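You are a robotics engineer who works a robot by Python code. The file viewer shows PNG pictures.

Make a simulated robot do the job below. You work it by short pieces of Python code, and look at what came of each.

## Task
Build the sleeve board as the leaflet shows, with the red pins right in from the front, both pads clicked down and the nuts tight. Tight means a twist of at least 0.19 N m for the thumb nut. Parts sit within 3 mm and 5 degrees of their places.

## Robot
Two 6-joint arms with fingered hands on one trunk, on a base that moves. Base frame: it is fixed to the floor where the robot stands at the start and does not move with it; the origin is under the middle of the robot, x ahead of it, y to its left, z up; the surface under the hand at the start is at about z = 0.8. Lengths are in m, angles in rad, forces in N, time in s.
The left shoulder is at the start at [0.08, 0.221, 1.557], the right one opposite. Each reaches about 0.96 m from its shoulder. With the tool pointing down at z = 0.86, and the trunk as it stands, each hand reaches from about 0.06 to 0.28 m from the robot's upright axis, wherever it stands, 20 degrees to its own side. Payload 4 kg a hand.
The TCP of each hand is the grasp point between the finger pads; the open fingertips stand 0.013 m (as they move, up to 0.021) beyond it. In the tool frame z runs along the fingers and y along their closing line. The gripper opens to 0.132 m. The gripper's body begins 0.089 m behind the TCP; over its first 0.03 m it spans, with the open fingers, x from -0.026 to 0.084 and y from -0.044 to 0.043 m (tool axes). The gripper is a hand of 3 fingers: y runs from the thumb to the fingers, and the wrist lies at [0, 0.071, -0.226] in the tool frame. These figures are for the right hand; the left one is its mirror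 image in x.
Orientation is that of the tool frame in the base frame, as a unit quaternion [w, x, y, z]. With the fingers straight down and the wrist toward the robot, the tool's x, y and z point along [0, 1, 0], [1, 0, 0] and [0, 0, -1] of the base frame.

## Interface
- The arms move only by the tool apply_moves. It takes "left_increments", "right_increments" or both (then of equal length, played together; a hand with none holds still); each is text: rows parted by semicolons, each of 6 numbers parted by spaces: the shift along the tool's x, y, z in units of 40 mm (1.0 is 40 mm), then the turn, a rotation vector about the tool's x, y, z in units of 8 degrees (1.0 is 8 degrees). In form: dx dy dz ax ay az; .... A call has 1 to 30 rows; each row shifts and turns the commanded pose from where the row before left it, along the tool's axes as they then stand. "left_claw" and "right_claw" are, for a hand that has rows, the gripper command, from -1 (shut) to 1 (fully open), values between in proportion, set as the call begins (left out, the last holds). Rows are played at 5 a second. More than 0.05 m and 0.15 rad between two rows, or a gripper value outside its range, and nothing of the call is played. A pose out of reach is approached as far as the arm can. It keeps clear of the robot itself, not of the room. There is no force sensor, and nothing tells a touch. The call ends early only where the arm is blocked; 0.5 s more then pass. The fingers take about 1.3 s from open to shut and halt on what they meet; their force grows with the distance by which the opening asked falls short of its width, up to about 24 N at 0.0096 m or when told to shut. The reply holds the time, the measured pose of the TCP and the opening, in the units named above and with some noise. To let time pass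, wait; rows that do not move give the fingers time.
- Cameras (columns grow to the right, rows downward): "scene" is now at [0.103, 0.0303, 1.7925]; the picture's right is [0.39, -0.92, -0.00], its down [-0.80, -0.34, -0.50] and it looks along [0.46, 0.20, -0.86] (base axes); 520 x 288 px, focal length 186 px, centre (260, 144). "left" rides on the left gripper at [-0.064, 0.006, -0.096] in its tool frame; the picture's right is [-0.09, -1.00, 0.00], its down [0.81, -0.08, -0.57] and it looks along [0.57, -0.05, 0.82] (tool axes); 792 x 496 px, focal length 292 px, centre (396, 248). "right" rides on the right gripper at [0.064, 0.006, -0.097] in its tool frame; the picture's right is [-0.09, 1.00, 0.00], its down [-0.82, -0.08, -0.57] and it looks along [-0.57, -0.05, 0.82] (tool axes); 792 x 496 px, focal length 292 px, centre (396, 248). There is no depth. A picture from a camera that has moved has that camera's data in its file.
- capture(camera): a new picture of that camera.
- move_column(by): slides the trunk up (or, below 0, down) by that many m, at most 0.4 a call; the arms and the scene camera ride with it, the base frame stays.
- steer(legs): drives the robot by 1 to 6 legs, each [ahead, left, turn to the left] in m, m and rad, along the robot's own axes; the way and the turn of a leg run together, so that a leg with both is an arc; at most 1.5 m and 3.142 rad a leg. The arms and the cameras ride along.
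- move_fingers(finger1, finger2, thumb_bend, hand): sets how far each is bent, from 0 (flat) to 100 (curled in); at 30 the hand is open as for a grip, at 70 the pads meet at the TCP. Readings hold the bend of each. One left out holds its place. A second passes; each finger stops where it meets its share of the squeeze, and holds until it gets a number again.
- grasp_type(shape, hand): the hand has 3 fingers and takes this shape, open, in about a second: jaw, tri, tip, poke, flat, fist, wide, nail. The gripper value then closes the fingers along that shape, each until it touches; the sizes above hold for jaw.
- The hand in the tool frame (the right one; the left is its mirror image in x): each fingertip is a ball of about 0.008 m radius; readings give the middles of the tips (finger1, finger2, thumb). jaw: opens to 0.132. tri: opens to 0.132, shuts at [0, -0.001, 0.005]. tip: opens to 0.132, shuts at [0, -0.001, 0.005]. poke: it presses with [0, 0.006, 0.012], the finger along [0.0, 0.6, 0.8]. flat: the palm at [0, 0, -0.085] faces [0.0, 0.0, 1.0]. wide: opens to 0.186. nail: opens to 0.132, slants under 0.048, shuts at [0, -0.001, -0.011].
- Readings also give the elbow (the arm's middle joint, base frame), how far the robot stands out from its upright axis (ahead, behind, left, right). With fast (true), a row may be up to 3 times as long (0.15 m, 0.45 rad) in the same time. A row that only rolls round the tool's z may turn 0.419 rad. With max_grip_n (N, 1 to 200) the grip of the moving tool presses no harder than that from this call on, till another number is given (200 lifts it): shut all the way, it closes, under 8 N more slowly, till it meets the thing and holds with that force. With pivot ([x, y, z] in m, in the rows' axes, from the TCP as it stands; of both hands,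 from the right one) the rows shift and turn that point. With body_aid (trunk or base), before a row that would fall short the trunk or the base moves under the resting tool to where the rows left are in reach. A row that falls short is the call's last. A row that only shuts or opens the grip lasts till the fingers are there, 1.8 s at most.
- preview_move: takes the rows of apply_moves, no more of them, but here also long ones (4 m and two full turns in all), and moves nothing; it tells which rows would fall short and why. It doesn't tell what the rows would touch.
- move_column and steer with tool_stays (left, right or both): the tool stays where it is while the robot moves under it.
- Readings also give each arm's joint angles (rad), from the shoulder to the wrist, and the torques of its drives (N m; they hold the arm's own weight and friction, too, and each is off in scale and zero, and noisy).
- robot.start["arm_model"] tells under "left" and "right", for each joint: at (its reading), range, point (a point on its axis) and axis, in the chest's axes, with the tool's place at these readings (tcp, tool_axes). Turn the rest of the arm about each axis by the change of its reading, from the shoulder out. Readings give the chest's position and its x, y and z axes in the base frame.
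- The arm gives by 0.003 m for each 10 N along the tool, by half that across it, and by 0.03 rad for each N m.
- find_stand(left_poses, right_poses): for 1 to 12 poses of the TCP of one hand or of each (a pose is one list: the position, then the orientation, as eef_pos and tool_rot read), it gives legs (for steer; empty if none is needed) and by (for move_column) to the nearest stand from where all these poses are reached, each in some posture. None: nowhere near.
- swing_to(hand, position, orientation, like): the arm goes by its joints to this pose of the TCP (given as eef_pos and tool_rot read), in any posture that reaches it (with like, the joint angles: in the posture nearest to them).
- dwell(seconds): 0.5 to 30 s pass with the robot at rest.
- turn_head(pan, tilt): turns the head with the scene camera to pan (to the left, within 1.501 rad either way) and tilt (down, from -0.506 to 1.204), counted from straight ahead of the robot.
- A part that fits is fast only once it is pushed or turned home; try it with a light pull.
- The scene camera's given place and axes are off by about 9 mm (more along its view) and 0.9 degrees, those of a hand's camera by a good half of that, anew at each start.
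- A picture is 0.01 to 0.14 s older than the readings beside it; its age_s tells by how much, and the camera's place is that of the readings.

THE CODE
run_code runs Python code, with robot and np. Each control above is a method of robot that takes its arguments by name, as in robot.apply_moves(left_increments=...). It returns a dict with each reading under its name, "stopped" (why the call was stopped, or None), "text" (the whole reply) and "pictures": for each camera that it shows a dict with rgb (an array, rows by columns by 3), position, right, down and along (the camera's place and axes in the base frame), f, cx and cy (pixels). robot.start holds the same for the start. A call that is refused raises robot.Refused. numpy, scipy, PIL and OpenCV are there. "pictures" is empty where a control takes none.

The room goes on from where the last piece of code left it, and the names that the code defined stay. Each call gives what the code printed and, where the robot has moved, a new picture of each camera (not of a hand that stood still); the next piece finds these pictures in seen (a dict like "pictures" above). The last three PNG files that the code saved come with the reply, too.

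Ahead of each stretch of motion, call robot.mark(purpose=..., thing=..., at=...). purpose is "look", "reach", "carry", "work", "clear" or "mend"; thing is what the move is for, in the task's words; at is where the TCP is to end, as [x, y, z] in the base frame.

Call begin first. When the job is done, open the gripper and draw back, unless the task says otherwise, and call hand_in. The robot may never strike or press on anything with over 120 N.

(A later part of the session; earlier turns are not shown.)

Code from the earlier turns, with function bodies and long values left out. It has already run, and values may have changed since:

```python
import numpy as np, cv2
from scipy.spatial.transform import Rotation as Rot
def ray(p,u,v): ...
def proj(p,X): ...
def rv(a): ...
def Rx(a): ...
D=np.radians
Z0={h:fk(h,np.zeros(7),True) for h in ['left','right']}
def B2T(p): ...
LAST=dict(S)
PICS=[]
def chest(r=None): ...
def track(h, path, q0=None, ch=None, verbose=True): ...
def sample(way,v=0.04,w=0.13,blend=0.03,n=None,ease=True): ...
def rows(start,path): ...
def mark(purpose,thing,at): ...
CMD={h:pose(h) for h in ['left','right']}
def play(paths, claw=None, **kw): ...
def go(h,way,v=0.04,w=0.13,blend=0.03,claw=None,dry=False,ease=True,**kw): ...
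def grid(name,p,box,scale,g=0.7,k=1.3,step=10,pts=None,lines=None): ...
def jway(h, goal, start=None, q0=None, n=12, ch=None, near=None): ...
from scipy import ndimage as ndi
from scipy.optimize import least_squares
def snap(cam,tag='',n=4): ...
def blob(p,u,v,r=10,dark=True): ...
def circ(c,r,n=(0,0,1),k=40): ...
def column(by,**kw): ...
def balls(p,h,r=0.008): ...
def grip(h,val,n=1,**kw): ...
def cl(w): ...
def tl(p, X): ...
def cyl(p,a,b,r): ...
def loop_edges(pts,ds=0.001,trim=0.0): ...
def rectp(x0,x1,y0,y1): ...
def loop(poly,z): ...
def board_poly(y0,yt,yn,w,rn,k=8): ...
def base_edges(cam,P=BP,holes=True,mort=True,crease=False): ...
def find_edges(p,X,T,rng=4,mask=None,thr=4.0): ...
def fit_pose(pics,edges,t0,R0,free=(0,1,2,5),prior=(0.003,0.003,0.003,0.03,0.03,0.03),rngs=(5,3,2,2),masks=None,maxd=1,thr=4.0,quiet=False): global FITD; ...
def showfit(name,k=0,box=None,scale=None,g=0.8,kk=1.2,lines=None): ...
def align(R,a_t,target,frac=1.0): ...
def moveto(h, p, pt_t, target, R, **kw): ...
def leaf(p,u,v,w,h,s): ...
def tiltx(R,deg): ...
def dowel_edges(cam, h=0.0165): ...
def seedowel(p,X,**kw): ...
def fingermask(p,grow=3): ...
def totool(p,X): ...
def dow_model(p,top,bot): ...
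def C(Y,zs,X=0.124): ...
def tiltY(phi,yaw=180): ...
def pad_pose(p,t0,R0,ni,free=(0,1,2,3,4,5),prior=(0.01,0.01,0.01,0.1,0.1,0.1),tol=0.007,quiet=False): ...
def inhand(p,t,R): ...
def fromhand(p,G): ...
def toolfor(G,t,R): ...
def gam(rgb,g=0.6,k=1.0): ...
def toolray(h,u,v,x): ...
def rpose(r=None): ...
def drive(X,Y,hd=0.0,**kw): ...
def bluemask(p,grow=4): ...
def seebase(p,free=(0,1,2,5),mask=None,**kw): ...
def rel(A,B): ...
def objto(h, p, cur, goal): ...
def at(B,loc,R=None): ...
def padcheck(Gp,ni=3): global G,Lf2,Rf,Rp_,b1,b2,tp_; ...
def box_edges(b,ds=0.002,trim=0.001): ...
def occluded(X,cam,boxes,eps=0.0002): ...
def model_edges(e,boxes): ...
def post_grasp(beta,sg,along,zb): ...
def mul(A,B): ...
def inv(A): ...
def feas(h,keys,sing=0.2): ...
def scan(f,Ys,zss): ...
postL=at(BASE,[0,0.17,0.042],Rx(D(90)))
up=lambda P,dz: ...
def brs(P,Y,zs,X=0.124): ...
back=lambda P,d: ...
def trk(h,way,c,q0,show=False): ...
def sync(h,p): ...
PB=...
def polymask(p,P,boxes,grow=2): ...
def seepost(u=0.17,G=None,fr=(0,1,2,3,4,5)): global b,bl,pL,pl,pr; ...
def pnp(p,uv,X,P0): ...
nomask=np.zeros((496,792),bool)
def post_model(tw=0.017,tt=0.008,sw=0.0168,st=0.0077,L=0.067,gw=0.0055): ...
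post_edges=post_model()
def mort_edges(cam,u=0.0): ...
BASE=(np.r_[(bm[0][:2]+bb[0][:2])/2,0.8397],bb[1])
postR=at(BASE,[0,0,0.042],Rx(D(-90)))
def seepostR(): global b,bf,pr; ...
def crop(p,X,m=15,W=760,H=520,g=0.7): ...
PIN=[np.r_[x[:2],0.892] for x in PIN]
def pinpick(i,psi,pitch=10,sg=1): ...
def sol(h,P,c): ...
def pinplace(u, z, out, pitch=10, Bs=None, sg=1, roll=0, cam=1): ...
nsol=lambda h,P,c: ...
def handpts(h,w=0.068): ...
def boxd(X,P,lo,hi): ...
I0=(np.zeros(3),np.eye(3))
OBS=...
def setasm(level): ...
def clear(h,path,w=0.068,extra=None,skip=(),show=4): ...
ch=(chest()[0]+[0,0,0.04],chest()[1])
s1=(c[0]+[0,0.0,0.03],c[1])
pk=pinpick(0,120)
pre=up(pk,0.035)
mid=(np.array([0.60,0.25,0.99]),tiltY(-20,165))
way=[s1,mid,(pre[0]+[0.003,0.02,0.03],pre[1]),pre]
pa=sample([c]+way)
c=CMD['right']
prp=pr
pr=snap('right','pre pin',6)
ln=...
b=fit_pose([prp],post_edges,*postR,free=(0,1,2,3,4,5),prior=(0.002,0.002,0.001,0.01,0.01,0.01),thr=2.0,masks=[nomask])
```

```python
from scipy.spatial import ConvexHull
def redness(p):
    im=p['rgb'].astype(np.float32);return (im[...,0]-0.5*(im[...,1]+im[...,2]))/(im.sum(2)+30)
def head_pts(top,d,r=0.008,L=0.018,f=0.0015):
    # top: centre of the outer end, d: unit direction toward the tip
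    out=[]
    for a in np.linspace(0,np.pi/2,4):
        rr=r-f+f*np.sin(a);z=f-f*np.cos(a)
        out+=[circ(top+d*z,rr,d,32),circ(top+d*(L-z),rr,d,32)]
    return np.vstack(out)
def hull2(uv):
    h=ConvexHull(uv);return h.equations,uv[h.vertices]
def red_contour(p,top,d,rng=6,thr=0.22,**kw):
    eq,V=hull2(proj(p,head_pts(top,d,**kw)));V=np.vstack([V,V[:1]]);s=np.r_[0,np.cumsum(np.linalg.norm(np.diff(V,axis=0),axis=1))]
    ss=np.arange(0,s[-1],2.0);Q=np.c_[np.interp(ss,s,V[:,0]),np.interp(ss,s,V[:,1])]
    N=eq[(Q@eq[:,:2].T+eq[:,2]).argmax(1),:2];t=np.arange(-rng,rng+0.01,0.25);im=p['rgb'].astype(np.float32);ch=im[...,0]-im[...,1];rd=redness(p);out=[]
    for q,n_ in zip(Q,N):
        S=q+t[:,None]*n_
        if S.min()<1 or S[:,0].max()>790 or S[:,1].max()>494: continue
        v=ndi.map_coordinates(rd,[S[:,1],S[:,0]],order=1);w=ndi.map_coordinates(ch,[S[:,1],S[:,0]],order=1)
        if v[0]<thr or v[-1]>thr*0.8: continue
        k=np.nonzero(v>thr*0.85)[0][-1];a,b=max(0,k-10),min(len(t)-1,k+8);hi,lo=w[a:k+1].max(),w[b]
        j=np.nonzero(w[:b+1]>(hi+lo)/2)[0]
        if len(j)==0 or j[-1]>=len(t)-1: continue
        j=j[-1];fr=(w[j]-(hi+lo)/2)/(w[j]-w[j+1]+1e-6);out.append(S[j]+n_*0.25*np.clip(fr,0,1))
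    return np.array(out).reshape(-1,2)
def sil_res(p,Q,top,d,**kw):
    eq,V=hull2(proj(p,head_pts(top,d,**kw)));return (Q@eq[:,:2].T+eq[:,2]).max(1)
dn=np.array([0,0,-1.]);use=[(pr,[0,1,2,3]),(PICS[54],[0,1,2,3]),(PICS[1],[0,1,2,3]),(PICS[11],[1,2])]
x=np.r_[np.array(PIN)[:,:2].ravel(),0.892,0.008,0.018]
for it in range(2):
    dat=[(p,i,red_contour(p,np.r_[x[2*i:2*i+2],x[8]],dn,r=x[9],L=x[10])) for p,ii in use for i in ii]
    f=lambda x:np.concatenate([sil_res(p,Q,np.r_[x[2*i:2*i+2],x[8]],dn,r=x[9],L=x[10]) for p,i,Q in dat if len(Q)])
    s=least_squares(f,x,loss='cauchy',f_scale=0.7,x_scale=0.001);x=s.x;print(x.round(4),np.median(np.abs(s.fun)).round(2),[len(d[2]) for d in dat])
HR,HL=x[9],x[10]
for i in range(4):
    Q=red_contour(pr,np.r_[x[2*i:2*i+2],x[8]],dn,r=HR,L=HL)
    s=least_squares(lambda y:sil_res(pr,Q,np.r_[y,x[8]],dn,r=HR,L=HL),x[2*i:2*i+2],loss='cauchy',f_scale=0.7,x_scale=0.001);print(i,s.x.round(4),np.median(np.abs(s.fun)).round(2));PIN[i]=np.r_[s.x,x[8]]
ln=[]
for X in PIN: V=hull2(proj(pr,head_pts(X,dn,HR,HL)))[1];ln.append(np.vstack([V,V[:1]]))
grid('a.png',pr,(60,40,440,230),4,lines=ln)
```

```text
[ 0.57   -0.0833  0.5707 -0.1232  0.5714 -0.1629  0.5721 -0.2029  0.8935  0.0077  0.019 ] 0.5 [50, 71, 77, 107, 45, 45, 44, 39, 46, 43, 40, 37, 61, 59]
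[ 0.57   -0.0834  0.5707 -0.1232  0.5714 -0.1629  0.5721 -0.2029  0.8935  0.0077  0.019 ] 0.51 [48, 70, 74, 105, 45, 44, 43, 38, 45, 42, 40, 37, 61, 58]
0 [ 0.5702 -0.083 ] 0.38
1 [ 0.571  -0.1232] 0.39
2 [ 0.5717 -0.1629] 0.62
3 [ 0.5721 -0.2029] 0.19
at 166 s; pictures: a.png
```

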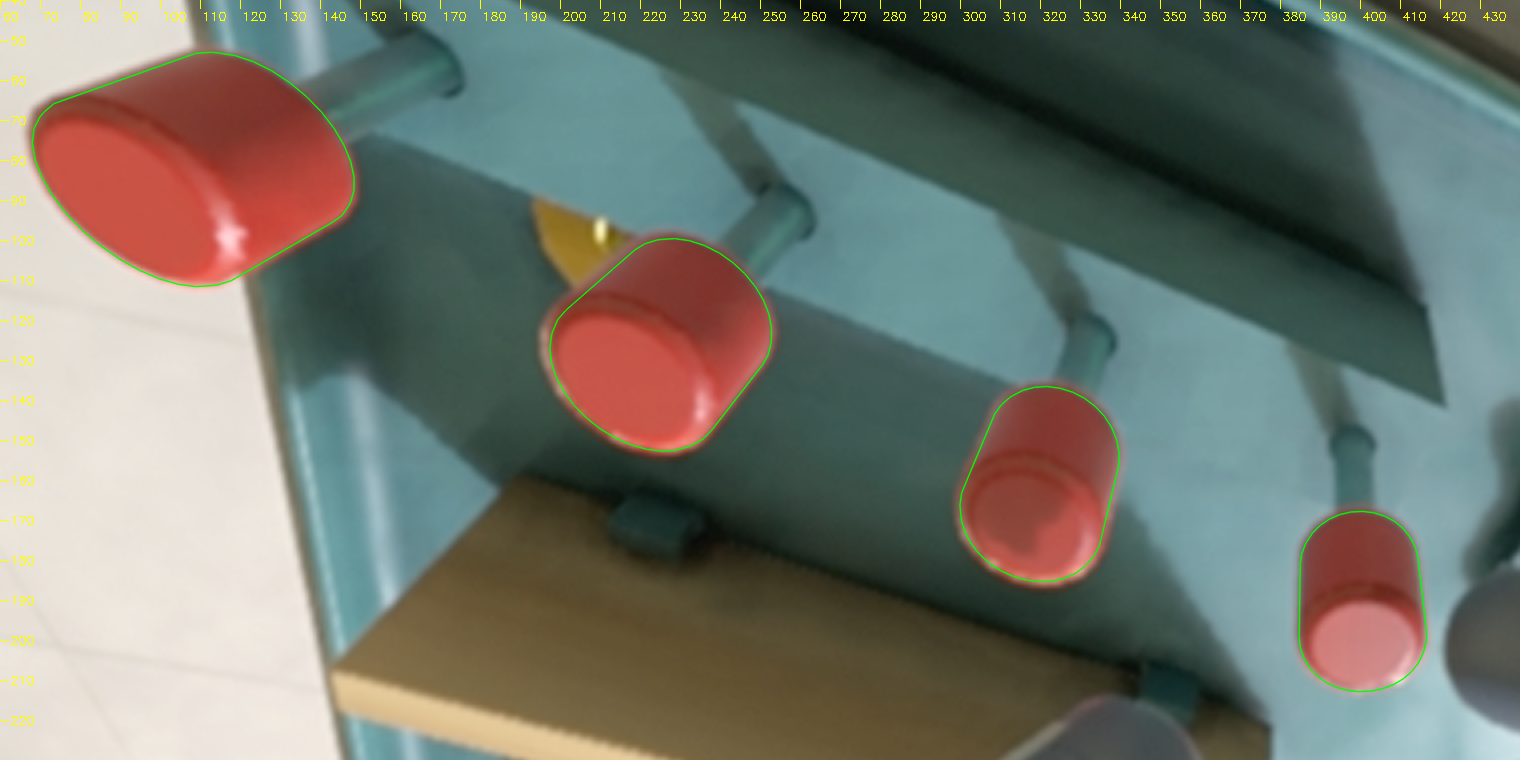

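```python
PIN=[np.r_[x[:2],0.8938] for x in PIN];HR,HL=0.0078,0.0195
pk=pinpick(0,120)
tgt=moveto('right',pr,[0,0,0],*pk)
r=go('right',[tgt],v=0.02)
def seehead(p,top,d,free=2):
    for it in range(2):
        Q=red_contour(p,top,d,r=HR,L=HL)
        s=least_squares(lambda y:sil_res(p,Q,top+np.r_[y,np.zeros(3-free)],d,r=HR,L=HL),np.zeros(free),loss='cauchy',f_scale=0.5,x_scale=0.001);top=top+np.r_[s.x,np.zeros(3-free)]
    print('head',top.round(4),len(Q),np.median(np.abs(s.fun)).round(2));return top
pr=snap('right','at pin',6);top=seehead(pr,PIN[0],dn)
tt,RR=pr['tool'];print('grip pt in tool',(RR.T@(top-[0,0,0.0085]-tt)*1e3).round(1),LAST['right_fingertips'])
V=hull2(proj(pr,head_pts(top,dn,HR,HL)))[1]
grid('a.png',pr,(290,140,500,300),6,lines=[np.vstack([V,V[:1]])]+balls(pr,'right'))
```

```text
right n 2 unreach 0 min margin 0.38 max jump 0.05 end [ 0.56 -0.01  0.    2.01 -0.19 -1.3  -2.61]
right at [ 0.5695 -0.0864  0.8903] meas-cmd mm [-0.9 -2.8 -0.2] deg [-0.18  0.03  0.22] w 0.026 q [0.576, -0.019, 0.0, 2.023, -0.175, -1.306, -2.627]
head [ 0.5695 -0.083   0.8938] 52 0.39
grip pt in tool [-0.5  3.2  5.5] [[0.0125, 0.0196, 0.0051], [-0.0123, 0.0204, 0.0054], [0.0, -0.0221, 0.0042]]
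at 167 s; pictures: scene, right, a.png
```

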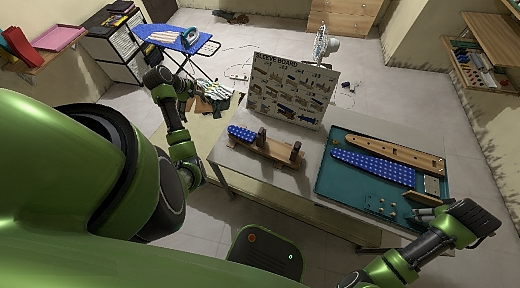

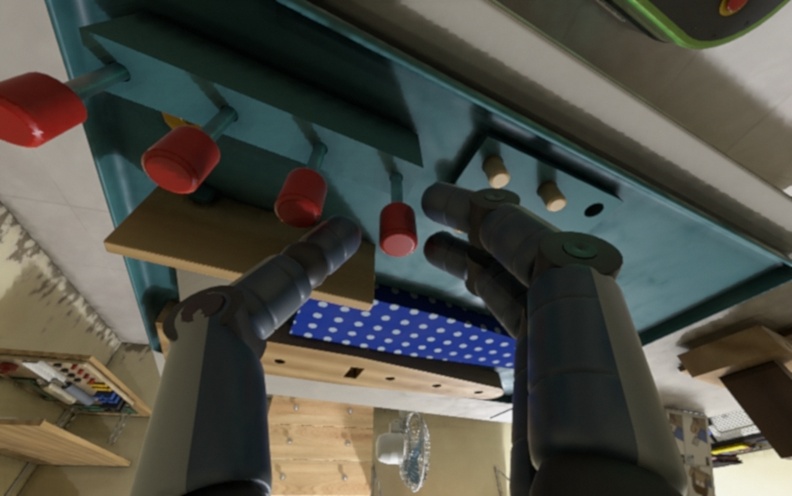

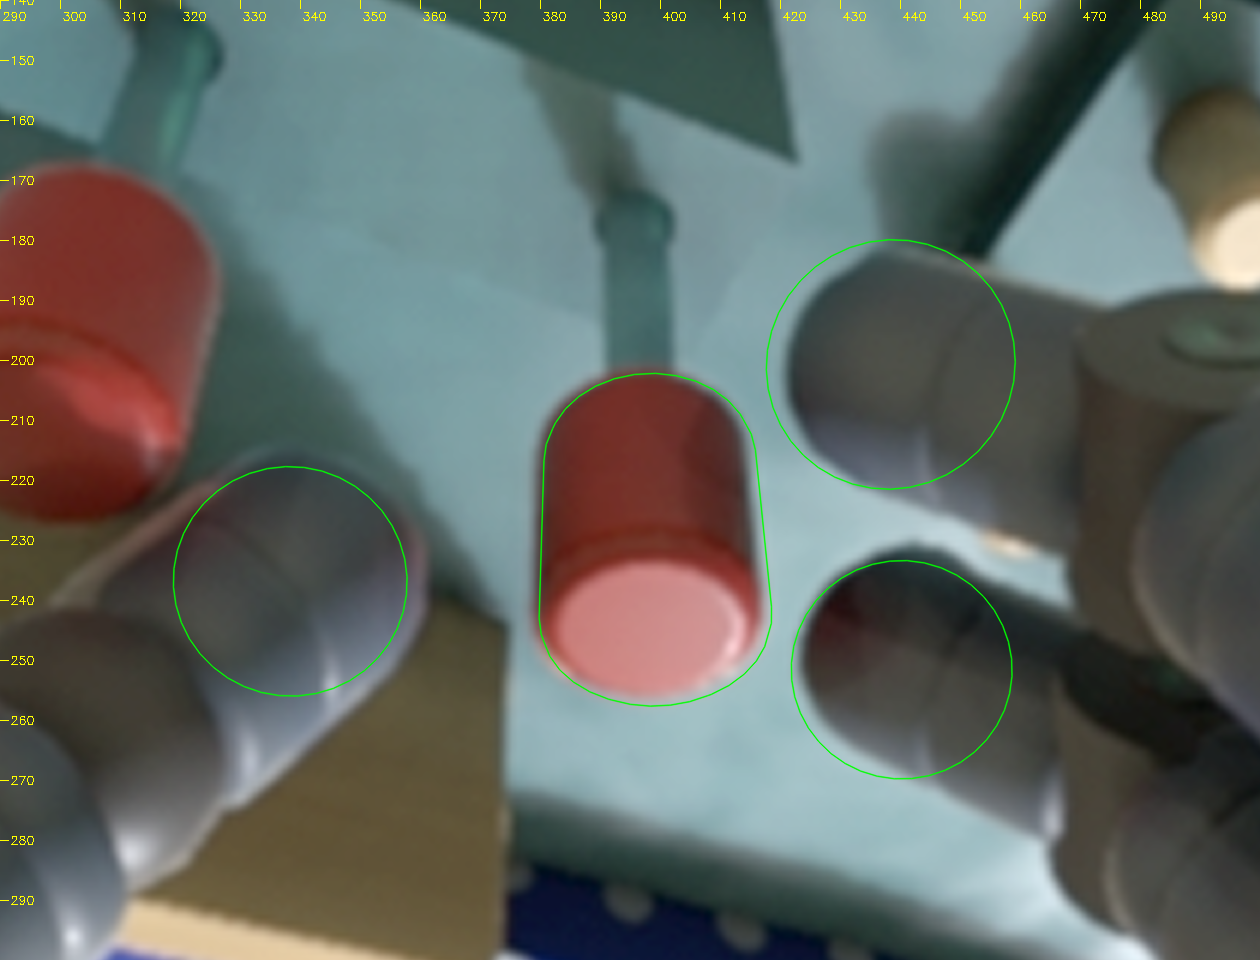

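```python
r=grip('right',cl(0.002),max_grip_n=8)
pr0=snap('right','pin gripped',6)
grid('a.png',pr0,(290,140,500,300),6,lines=balls(pr0,'right'))
```

```text
right w 0.0081 [[0.0116, 0.0096, 0.0049], [-0.0117, 0.0102, 0.005], [-0.0001, -0.0132, 0.003]] [69.0, 69.0, 67.0] t 168.6
at 169 s; pictures: scene, right, a.png
```

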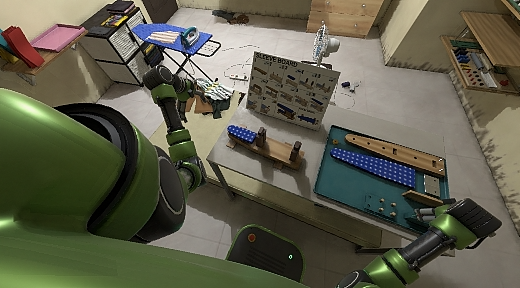

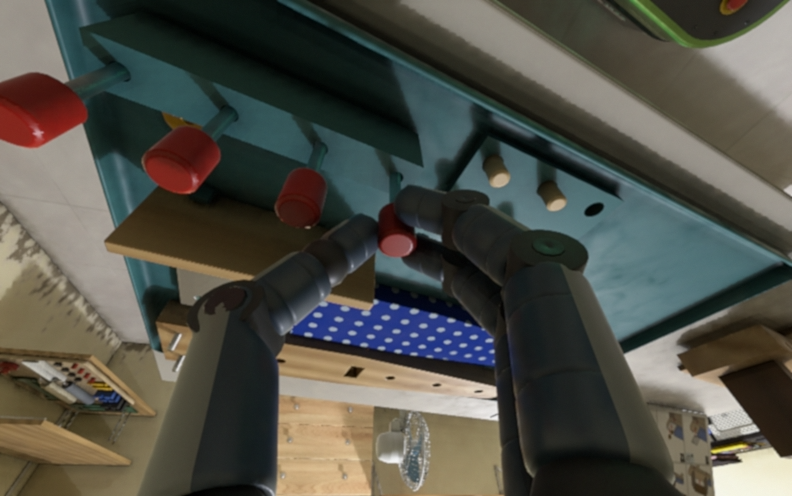

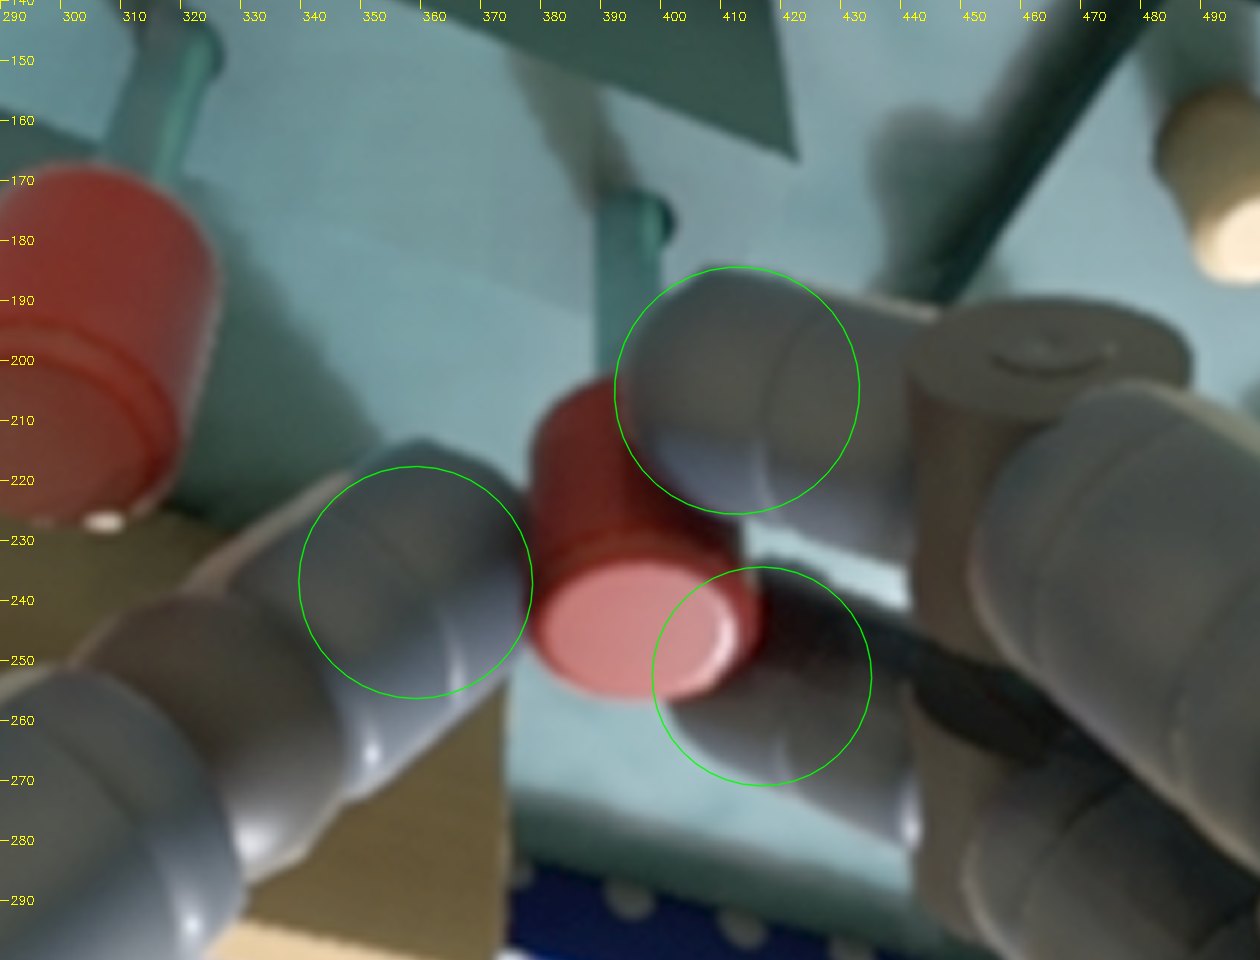

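```python
mark('carry','first red pin',pinplace(0,-0.013,0)[0])
c=CMD['right']
r=go('right',[up(c,0.055)],v=0.015)
pr=snap('right','pin lifted',6)
tt,RR=pr0['tool'];topT=RR.T@(top-tt)+[0,-0.0007,0];dT=RR.T@dn
def pinlines(p,topT,dT,L=0.09):
    tt,RR=p['tool'];a=tt+RR@topT;d=RR@dT;V=hull2(proj(p,head_pts(a,d,HR,HL)))[1]
    return [np.vstack([V,V[:1]])]+cyl(p,a+d*0.02,a+d*L,0.003)
grid('a.png',pr,(340,120,450,270),7,lines=pinlines(pr,topT,dT));grid('b.png',pr,(340,120,450,270),7,g=0.6);print(topT,dT)
```

```text
right n 6 unreach 0 min margin 0.36 max jump 0.04 end [ 0.56  0.05  0.    2.12 -0.18 -1.47 -2.64]
right at [ 0.5701 -0.0849  0.9468] meas-cmd mm [-0.4 -1.3  1.3] deg [-0.16 -0.08  0.22] w 0.0079 q [0.574, 0.04, 0.0, 2.133, -0.171, -1.471, -2.653]
[-0.002   0.0026 -0.0028] [0.1765 0.0025 0.9843]
at 171 s; pictures: scene, right, a.png, b.png
```

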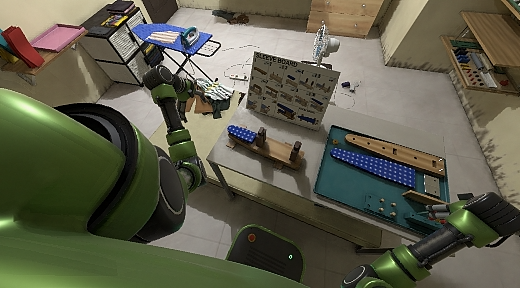

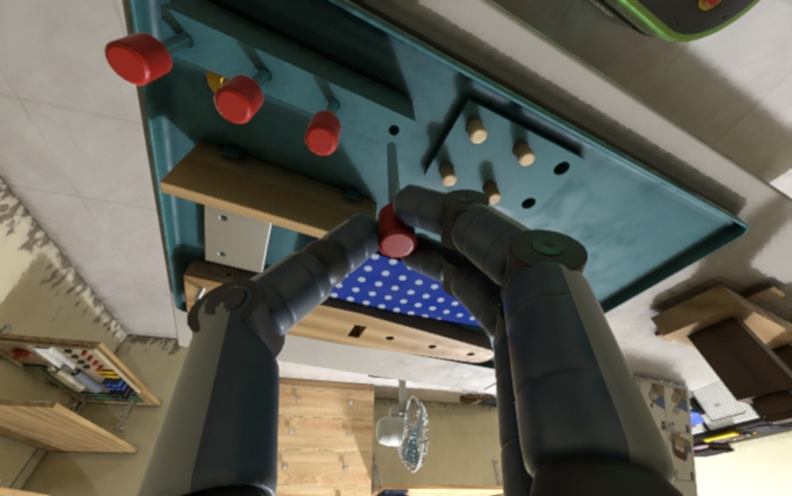

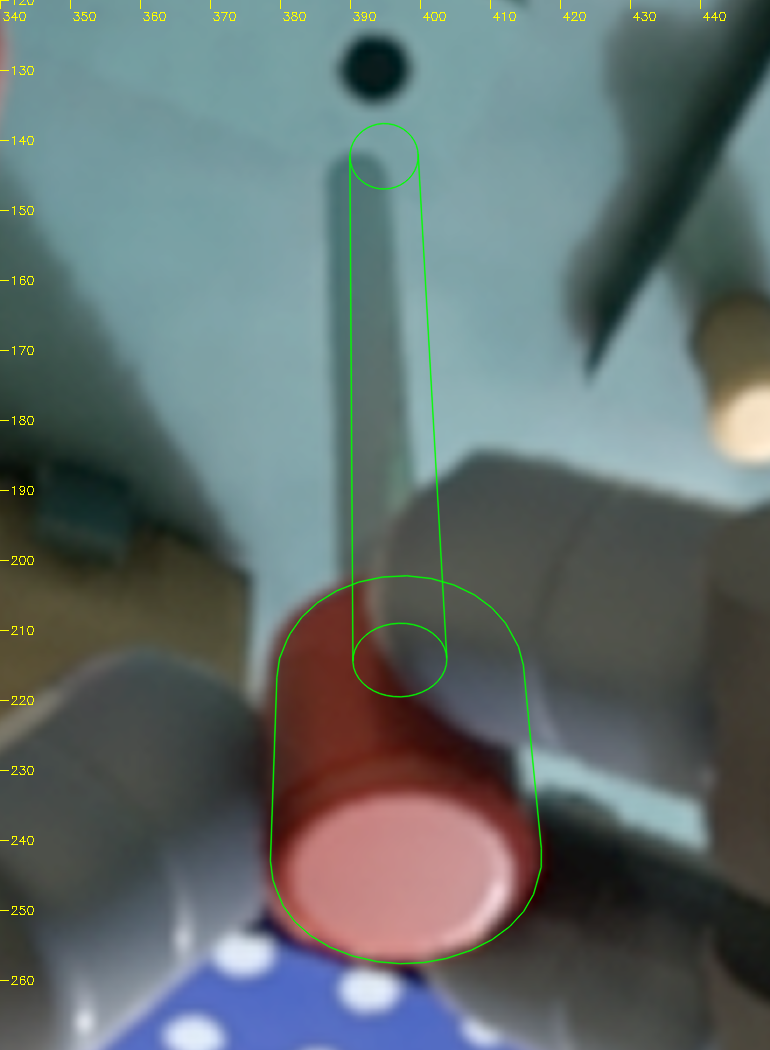

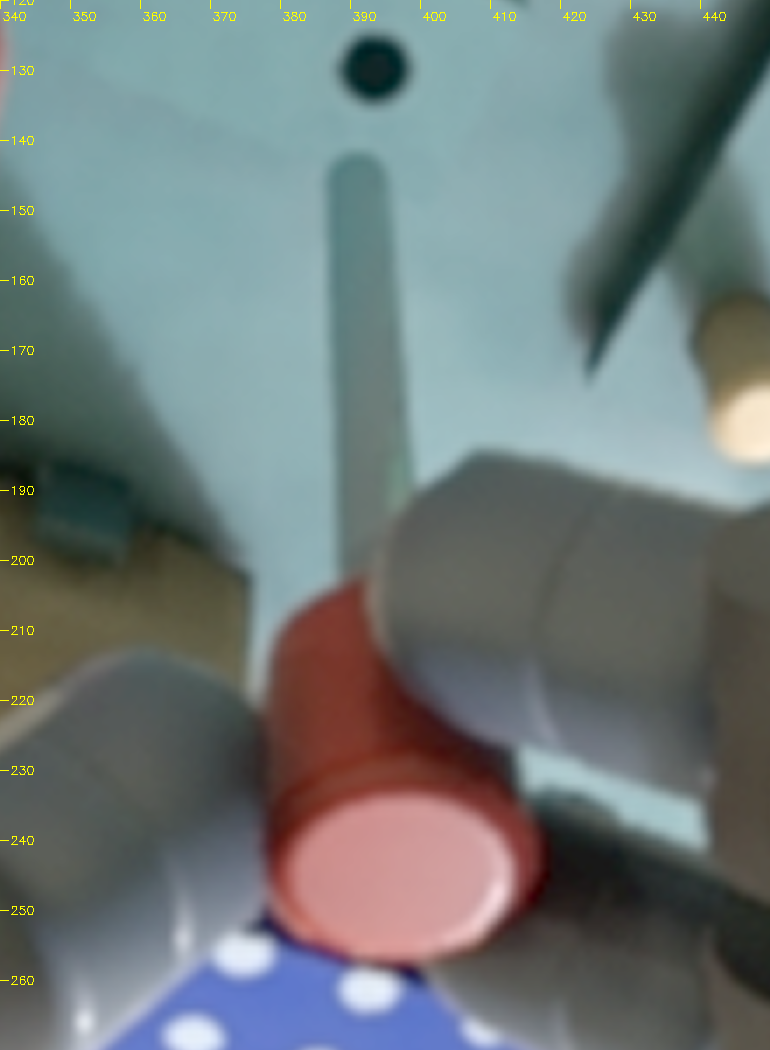

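```python
def pin_in_tool(p,tipuv,topT,L):
    # tip centre on the given ray, at distance L from the head's outer end
    tt,RR=p['tool'];o,d=ray(p,*tipuv);o=RR.T@(o-tt);d=RR.T@d;b_=(o-topT)@d;s=-b_+np.sqrt(b_*b_-((o-topT)@(o-topT)-L*L));return (o+s*d-topT)/L
dT=pin_in_tool(pr,(391,146),topT,0.086);print(dT,np.degrees(np.arcsin(dT[:2])))
def pintool(topT,dT,u,z,out,Bs=None,roll=0,sg=1):
    # tool pose that puts the pin level along +w, the head's shoulder 'out' before the face
    Bs=Bs or BASE
    y=np.array([0,1.,0]);y=y-dT*(y@dT);y/=np.linalg.norm(y);Ft=np.c_[dT,y,np.cross(dT,y)]
    Fw=Bs[1]@Rx(D(roll))@np.c_[[1,0,0],[0,-sg,0],[0,0,-sg]];R=Fw@Ft.T
    return (at(Bs,[-0.045-0.02-out,u,z])[0]-R@topT,R)
pre=pintool(topT,dT,0,-0.0125,0.07+0.013);print(pre[0],pre[1].round(2))
hv=(pre[0]+[-0.01,-0.03,0.04],pre[1])
way=jway('right',hv)+[pre]
pa=sample([CMD['right']]+way);track('right',pa)
pinx=np.array([np.r_[topT+dT*s,0.003] for s in np.linspace(0.02,0.09,6)])
clear('right',pa,w=0.008,extra=pinx,show=6)
for P in pa[::2]: print(P[0].round(3),(P[0]+P[1]@(topT+dT*0.09)).round(3),'wrist',(P[0]+P[1]@[0,0.071,-0.226]).round(2))
def preview(h,pa):
    out=[]
    rs=rows(CMD[h],pa)
    r=robot.preview_move(**{h+'_increments':';'.join(rs[:30])});print(len(rs),r['text'][:600])
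preview('right',pa+[pintool(topT,dT,0,-0.0125,0.04),pintool(topT,dT,0,-0.0125,0)])
```

```text
[ 0.1744 -0.0252  0.9844] [10.0439 -1.446 ]
[0.4916 0.4357 0.8287] [[ 0.17 -0.07  0.98]
 [-0.01 -1.   -0.07]
 [ 0.98  0.   -0.17]]
right n 25 unreach 0 min margin 0.19 max jump 0.12 end [-1.29 -0.3   0.    1.55 -1.77 -0.65 -2.68]
clear [('tray', -3, 3.0, 27), ('dowels', -3, 3.0, 27), ('pin0', -1, 0.0, 27), ('table', 1, 7.0, 27), ('base', 10, 24.0, 27), ('post0', 29, 23.5, 27)]
[ 0.575 -0.073  0.939] [ 0.575 -0.075  0.852] wrist [ 0.51 -0.03  1.16]
[ 0.592 -0.028  0.913] [ 0.587 -0.042  0.827] wrist [0.53 0.04 1.13]
[0.601 0.018 0.893] [ 0.596 -0.011  0.811] wrist [0.54 0.11 1.1 ]
[0.606 0.061 0.88 ] [0.605 0.018 0.804] wrist [0.53 0.17 1.07]
[0.608 0.103 0.873] [0.615 0.049 0.805] wrist [0.51 0.23 1.05]
[0.606 0.145 0.87 ] [0.626 0.084 0.811] wrist [0.48 0.27 1.02]
[0.601 0.187 0.869] [0.635 0.124 0.82 ] wrist [0.45 0.31 1.  ]
[0.591 0.232 0.87 ] [0.639 0.171 0.831] wrist [0.41 0.33 0.98]
[0.575 0.276 0.871] [0.637 0.223 0.842] wrist [0.37 0.35 0.96]
[0.553 0.321 0.872] [0.626 0.279 0.852] wrist [0.33 0.36 0.94]
[0.523 0.363 0.871] [0.605 0.337 0.861] wrist [0.29 0.36 0.93]
[0.487 0.406 0.863] [0.574 0.397 0.861] wrist [0.26 0.36 0.9 ]
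[0.492 0.436 0.829] [0.578 0.429 0.827] wrist [0.26 0.38 0.87]
27 every row is in reach
right fingertips at the last pose, as now bent (base frame): [[0.447, 0.561, 0.84], [0.442, 0.56, 0.817], [0.438, 0.583, 0.829]]
at 171 s; pictures: scene
```

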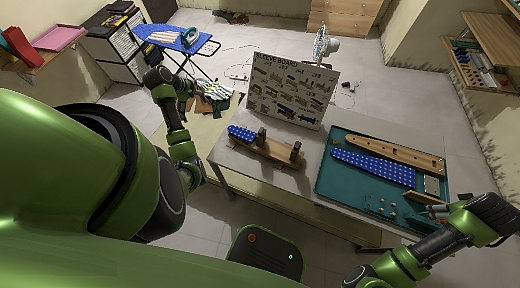

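```python
def jline(h,goal,start=None,n=12,bulge=(0,0,0),q0=None,ch=None,near=None):
    start=start or CMD[h];w=jway(h,goal,start=start,n=n,q0=q0,ch=ch,near=near);out=[]
    P=np.array([start[0]]+[x[0] for x in w]);d=np.array(goal[0])-start[0];t=np.clip(np.maximum.accumulate((P-start[0])@d/(d@d)),0,1)[1:]
    for ti,x in zip(t,w): out.append((start[0]+d*ti+np.array(bulge)*4*ti*(1-ti),x[1]))
    return out
hv=(pre[0]+[-0.008,-0.035,0.03],pre[1])
way=jline('right',hv,bulge=(0.035,0,0.015))+[pre]
pa=sample([CMD['right']]+way,w=0.145);track('right',pa)
clear('right',pa,w=0.008,extra=pinx,show=6,skip=('pin0',))
preview('right',pa)
```

```text
right n 22 unreach 0 min margin 0.18 max jump 0.12 end [-1.29 -0.3   0.    1.55 -1.77 -0.65 -2.68]
clear [('table', 10, 21.0, 5), ('base', 10, 21.0, 27), ('dowels', 23, 2.5, 27), ('post0', 29, 20.5, 27), ('tray', 31, 2.5, 27), ('f1', 32, 21.0, 26)]
22 every row is in reach
right fingertips at the last pose, as now bent (base frame): [[0.366, 0.543, 0.84], [0.362, 0.542, 0.816], [0.357, 0.564, 0.829]]
at 171 s; pictures: scene
```

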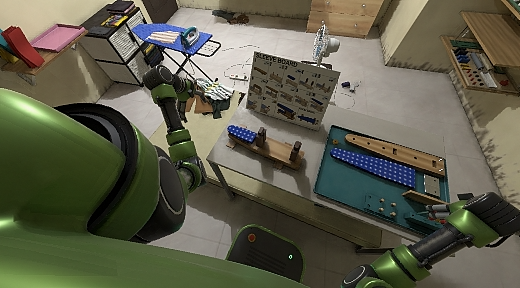

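```python
r=go('right',way,w=0.145)
pr=snap('right','pin before hole 1',8);pl=snap('left','pin before hole 1',8)
H1=at(BASE,[-0.045,0,-0.0125])[0]
grid('a.png',pr,(340,80,450,270),6,g=0.6,lines=pinlines(pr,topT,dT)+[proj(pr,circ(H1,0.0035,BASE[1][:,0]))])
tt,RR=pr['tool'];tipw=tt+RR@(topT+dT*0.088);uv=proj(pl,tipw);print(uv,tipw)
grid('b.png',pl,(uv[0]-70,uv[1]-35,uv[0]+30,uv[1]+35),12,g=0.6,pts=uv)
```

```text
right n 22 unreach 0 min margin 0.18 max jump 0.12 end [-1.29 -0.3   0.    1.55 -1.77 -0.65 -2.68]
right at [0.4906 0.4351 0.8288] meas-cmd mm [-1.  -0.6  0.1] deg [-0.12  0.08  0.04] w 0.0079 q [-1.3, -0.304, 0.0, 1.562, -1.758, -0.67, -2.69]
[401.9525 440.1493] [0.5752 0.4281 0.8277]
at 176 s; pictures: scene, right, a.png, b.png
```

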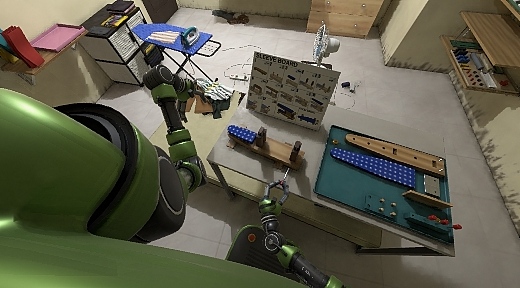

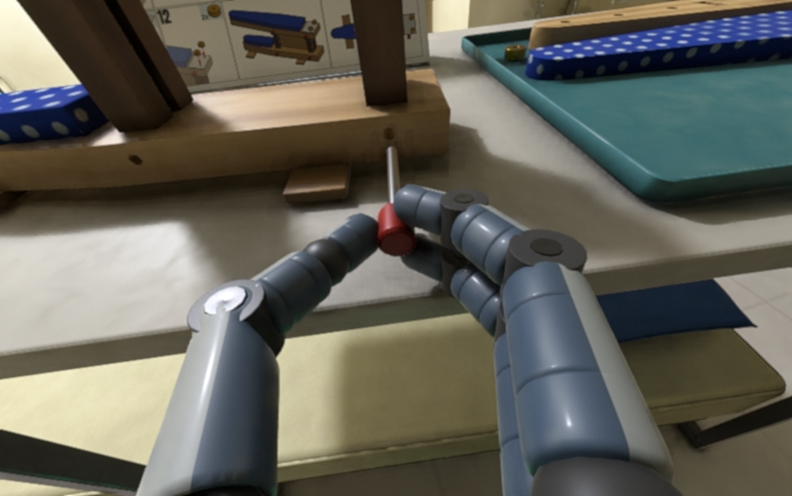

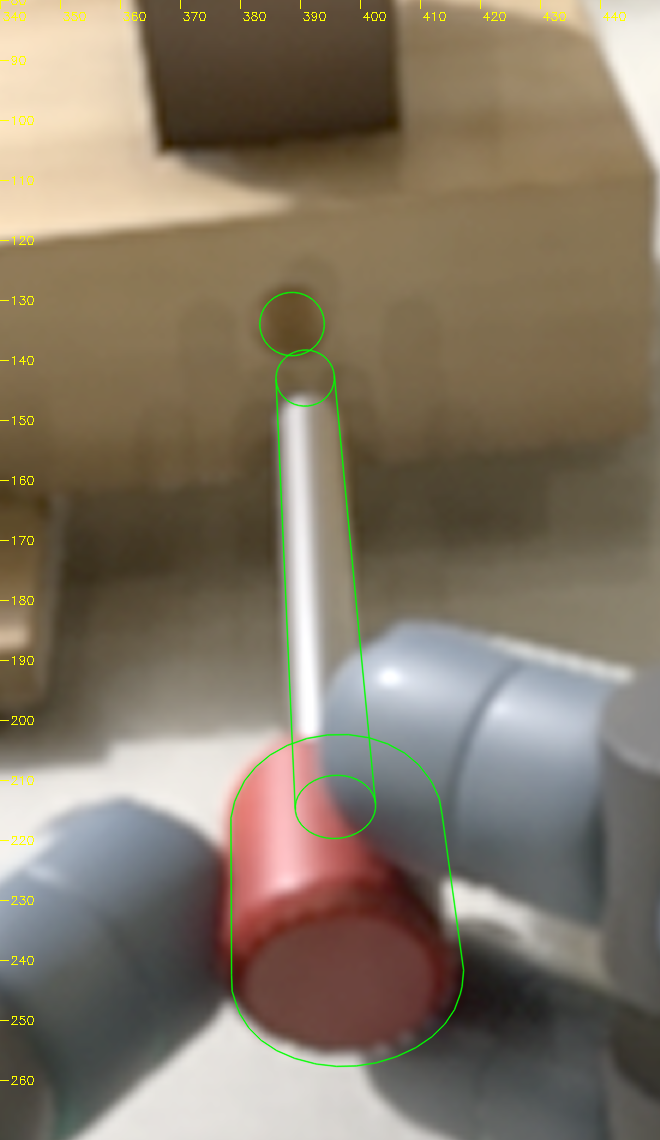

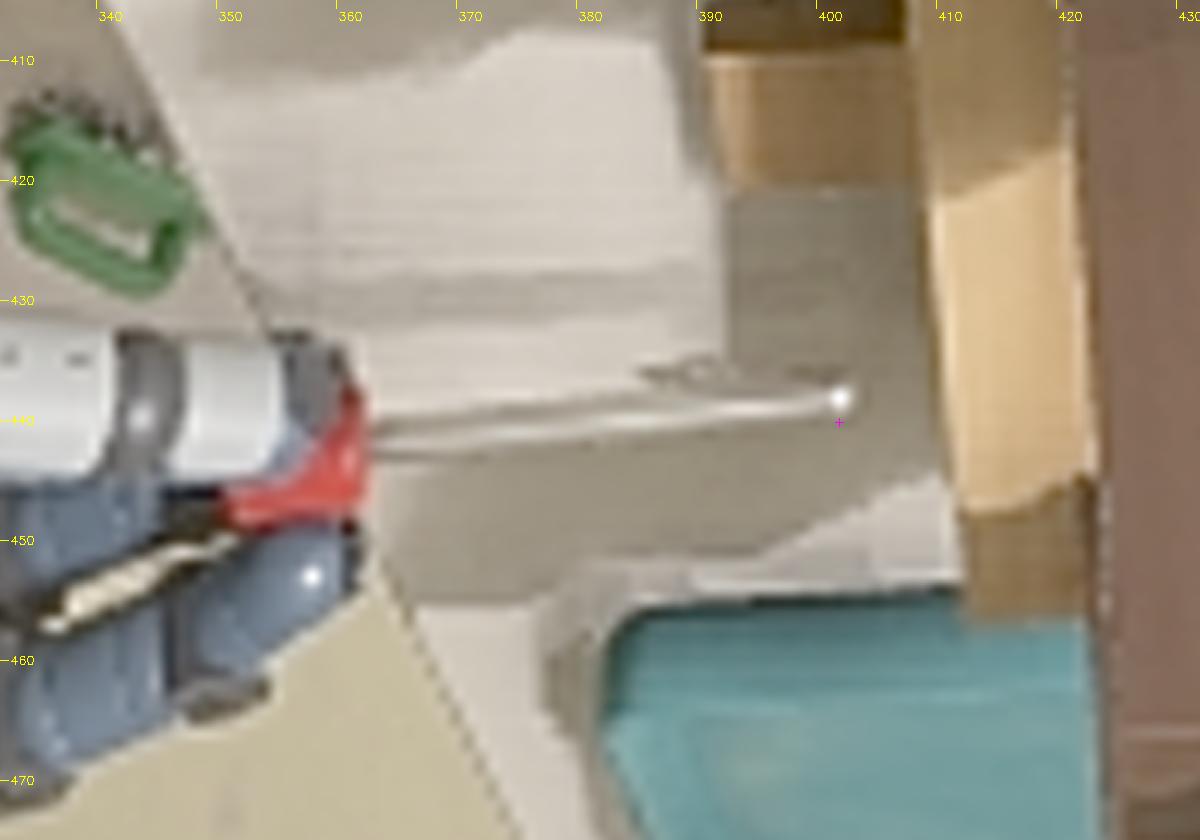

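```python
def zoom(name,p,box,s,lo=None,hi=None,lines=None,pts=None):
    x0,y0,x1,y1=box;a=p['rgb'].astype(np.float32);w=a[y0:y1,x0:x1]
    lo=np.percentile(w,0.5) if lo is None else lo;hi=np.percentile(w,97) if hi is None else hi
    return grid(name,np.clip((a-lo)/(hi-lo)*255,0,255).astype(np.uint8),box,s,step=5,lines=lines,pts=pts)
mk=fingermask(pr)|bluemask(pr)|polymask(pr,postR,PB[:3],3)|polymask(pr,postL,PB[:3],3);mk[140:200,380:405]=True
bb=fit_pose([pr],lambda c:base_edges(c,holes=False,mort=False,crease=True),*BASE,free=(0,1,2,5),prior=(0.003,0.003,0.001,1,1,0.01),masks=[mk],thr=2.5);rel(bb,BASE);showfit('a.png',box=(0,40,470,220))
for uv in ((388.5,133.5),(135.5,160)):
    u_,v_,m_=blob(pr,*uv,r=8);print(u_,v_,m_)
    for B_ in (bb,BASE):
        o,d=ray(pr,u_,v_);o=B_[1].T@(o-B_[0]);d=B_[1].T@d;print('  hole local',((o+d*(-0.045-o[0])/d[0])*1e3).round(1))
zoom('b.png',pr,(370,120,410,165),22)
```

```text
fit d mm [ 1.18  0.43 -0.91] deg [0.   0.   0.18] n 459 inl 348 med 0.29 sd [0.47 0.15 0.16 1.49]
rel mm [ 1.2  0.5 -0.9] deg [0.   0.   0.18]
388.8759657170449 134.48062530178657 109.0
  hole local [-45.   -0.5 -12.4]
  hole local [-45.   -0.1 -12.8]
135.31091949858705 159.51957587614424 86.98109243697478
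  hole local [-45. 170. -12.]
  hole local [-45.  169.7 -12.6]
at 176 s; pictures: a.png, b.png
```

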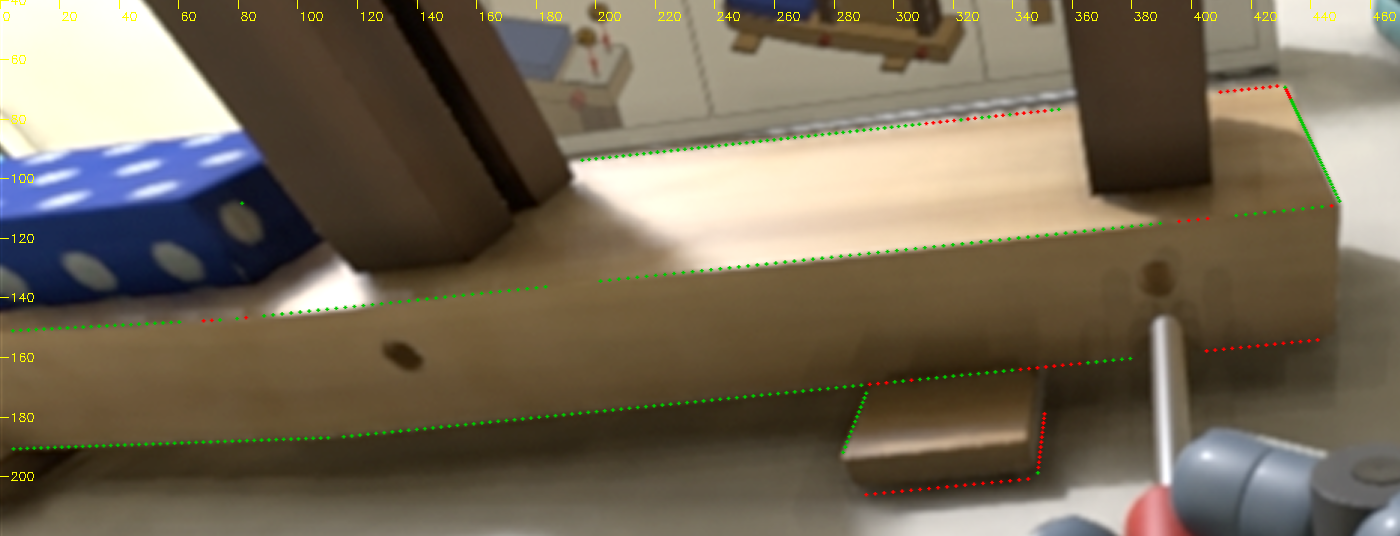

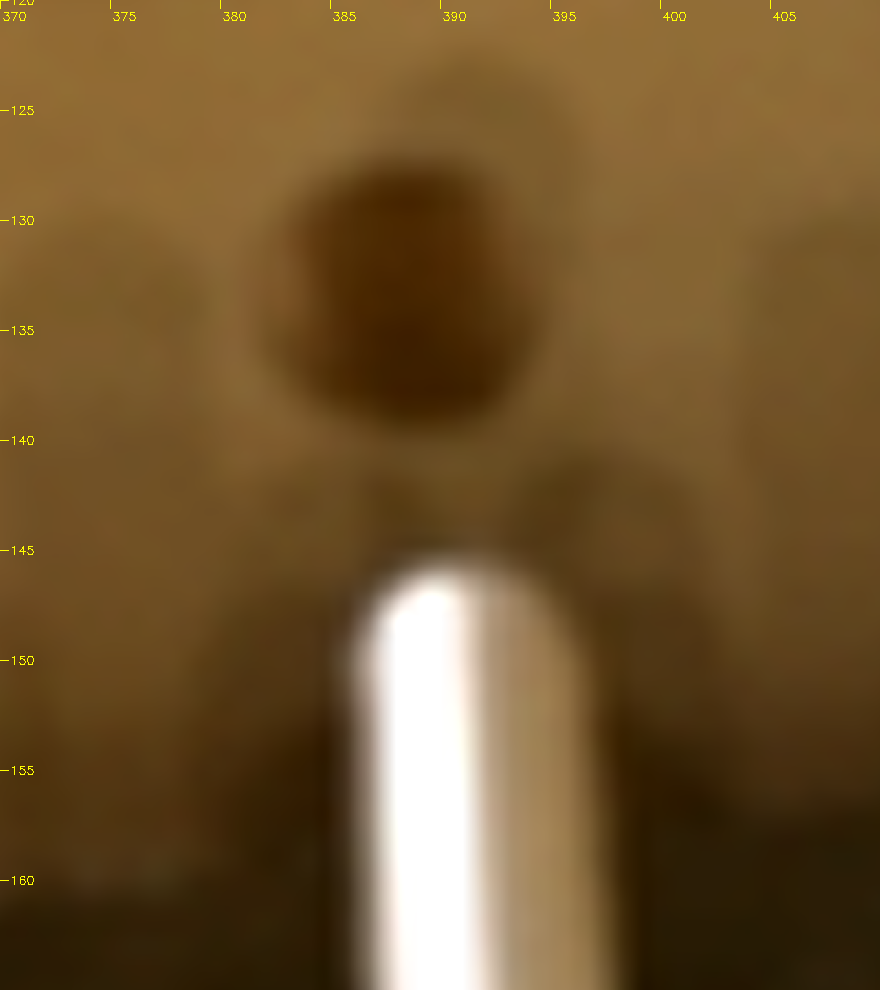

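```python
Gp=topT+dT*0.008
dT=pin_in_tool(pr,(391.3,150.3),Gp,0.079);topT=Gp-dT*0.008;print(np.degrees(np.arcsin(dT[:2])),proj(pr,pr['tool'][0]+pr['tool'][1]@topT))
o,d=ray(pr,388.1,133.3);o=BASE[1].T@(o-BASE[0]);d=BASE[1].T@d;hl=o+d*(-0.0447-o[0])/d[0];print(hl)
P=pintool(topT,dT,hl[1],hl[2],0.07+0.002)
tgt=moveto('right',pr,[0,0,0],*P)
r=go('right',[(tgt[0]-BASE[1]@[0.005,0,0],tgt[1]),tgt],v=0.006,blend=0.003)
pr=snap('right','pin at hole 1',8)
zoom('b.png',pr,(370,120,410,165),22)
```

```text
[ 7.6885 -1.5139] [398.0067 245.4188]
[-0.0447  0.0003 -0.0121]
right n 4 unreach 0 min margin 0.34 max jump 0.05 end [-1.25 -0.27  0.    1.5  -1.87 -0.64 -2.61]
right at [0.5042 0.4351 0.828 ] meas-cmd mm [ 0.6 -1.3 -0.4] deg [-0.18  0.33 -0.  ] w 0.0079 q [-1.257, -0.283, 0.0, 1.518, -1.852, -0.648, -2.63]
at 177 s; pictures: scene, right, b.png
```

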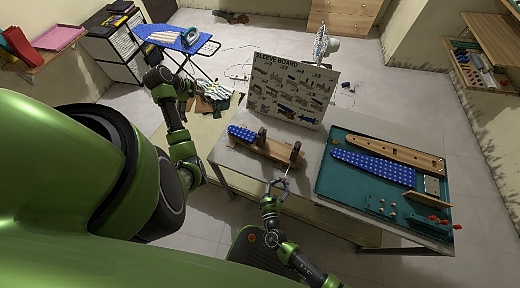

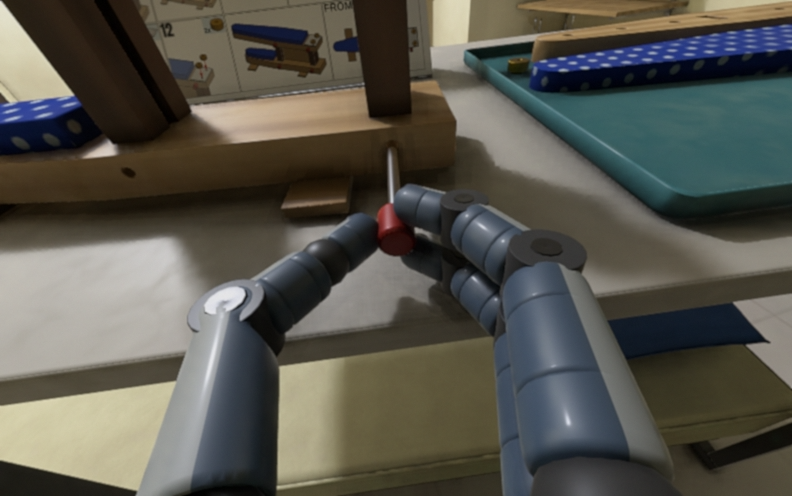

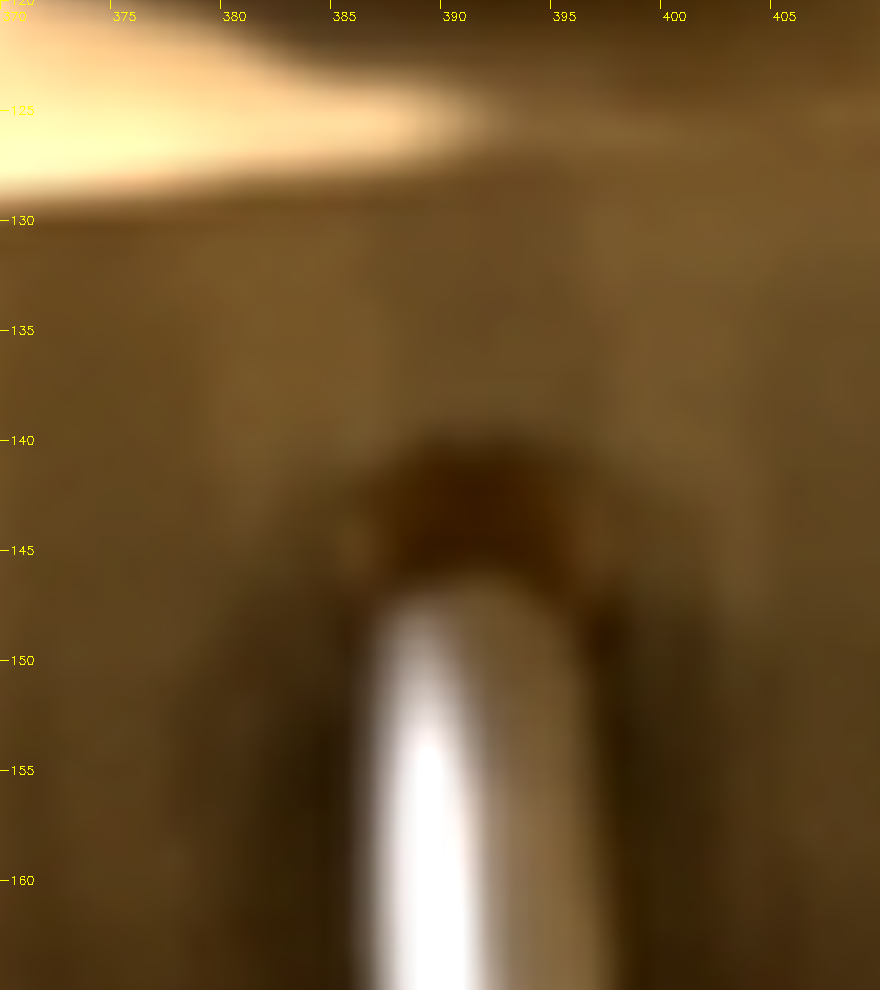

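```python
def seefront(p,B0=None,extra=None):
    mk=fingermask(p)|bluemask(p)|polymask(p,postR,PB[:3],3)|polymask(p,postL,PB[:3],3);mk[135:260,375:420]=True
    if extra is not None: mk|=extra
    bb=fit_pose([p],lambda c:base_edges(c,holes=False,mort=False,crease=True),*(B0 or BASE),free=(0,1,2,5),prior=(0.004,0.003,0.0005,1,1,0.02),masks=[mk],thr=2.5,quiet=True);print('base',end=' ');rel(bb,BASE);return bb
def pinpos(p,u=0,z=-0.012,Bs=None):
    tt,RR=p['tool'];Bs=Bs or BASE;a=Bs[1].T@(tt+RR@(topT+dT*0.02)-Bs[0])-[-0.045,u,z];print('shoulder vs hole mm',(a*1e3).round(1),'dir deg',np.degrees(Bs[1].T@RR@dT)[1:].round(1))
seefront(pr);pinpos(pr)
mark('work','first red pin',pintool(topT,dT,0,-0.012,0)[0])
c=CMD['right'];W=BASE[1][:,0]
r=go('right',[(c[0]+W*0.002+[0,0,0.001],c[1]),(c[0]+W*0.022+[0,0,0.001],c[1])],v=0.006,blend=0.001)
pr=snap('right','pin in hole 1',8);pl=snap('left','pin in hole 1',8)
seefront(pr);pinpos(pr)
grid('a.png',pr,(340,100,450,270),6,g=0.6,lines=pinlines(pr,topT,dT))
```

```text
base rel mm [ 1.7 -0.3 -0.7] deg [0.   0.   0.18]
shoulder vs hole mm [-70.2  -0.2  -0.7] dir deg [ 0.1 -0.3]
right n 6 unreach 0 min margin 0.39 max jump 0.02 end [-1.16 -0.26  0.    1.49 -1.93 -0.57 -2.58]
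right at [0.5245 0.4353 0.8297] meas-cmd mm [-1.1 -0.1  0.3] deg [-0.15 -0.01  0.07] w 0.0081 q [-1.175, -0.267, 0.0, 1.503, -1.918, -0.578, -2.587]
base rel mm [-6.7  1.9  2.6] deg [ 0.    0.   -2.88]
shoulder vs hole mm [-49.9   0.6   0.8] dir deg [0.1 0.1]
at 179 s; pictures: scene, right, a.png
```

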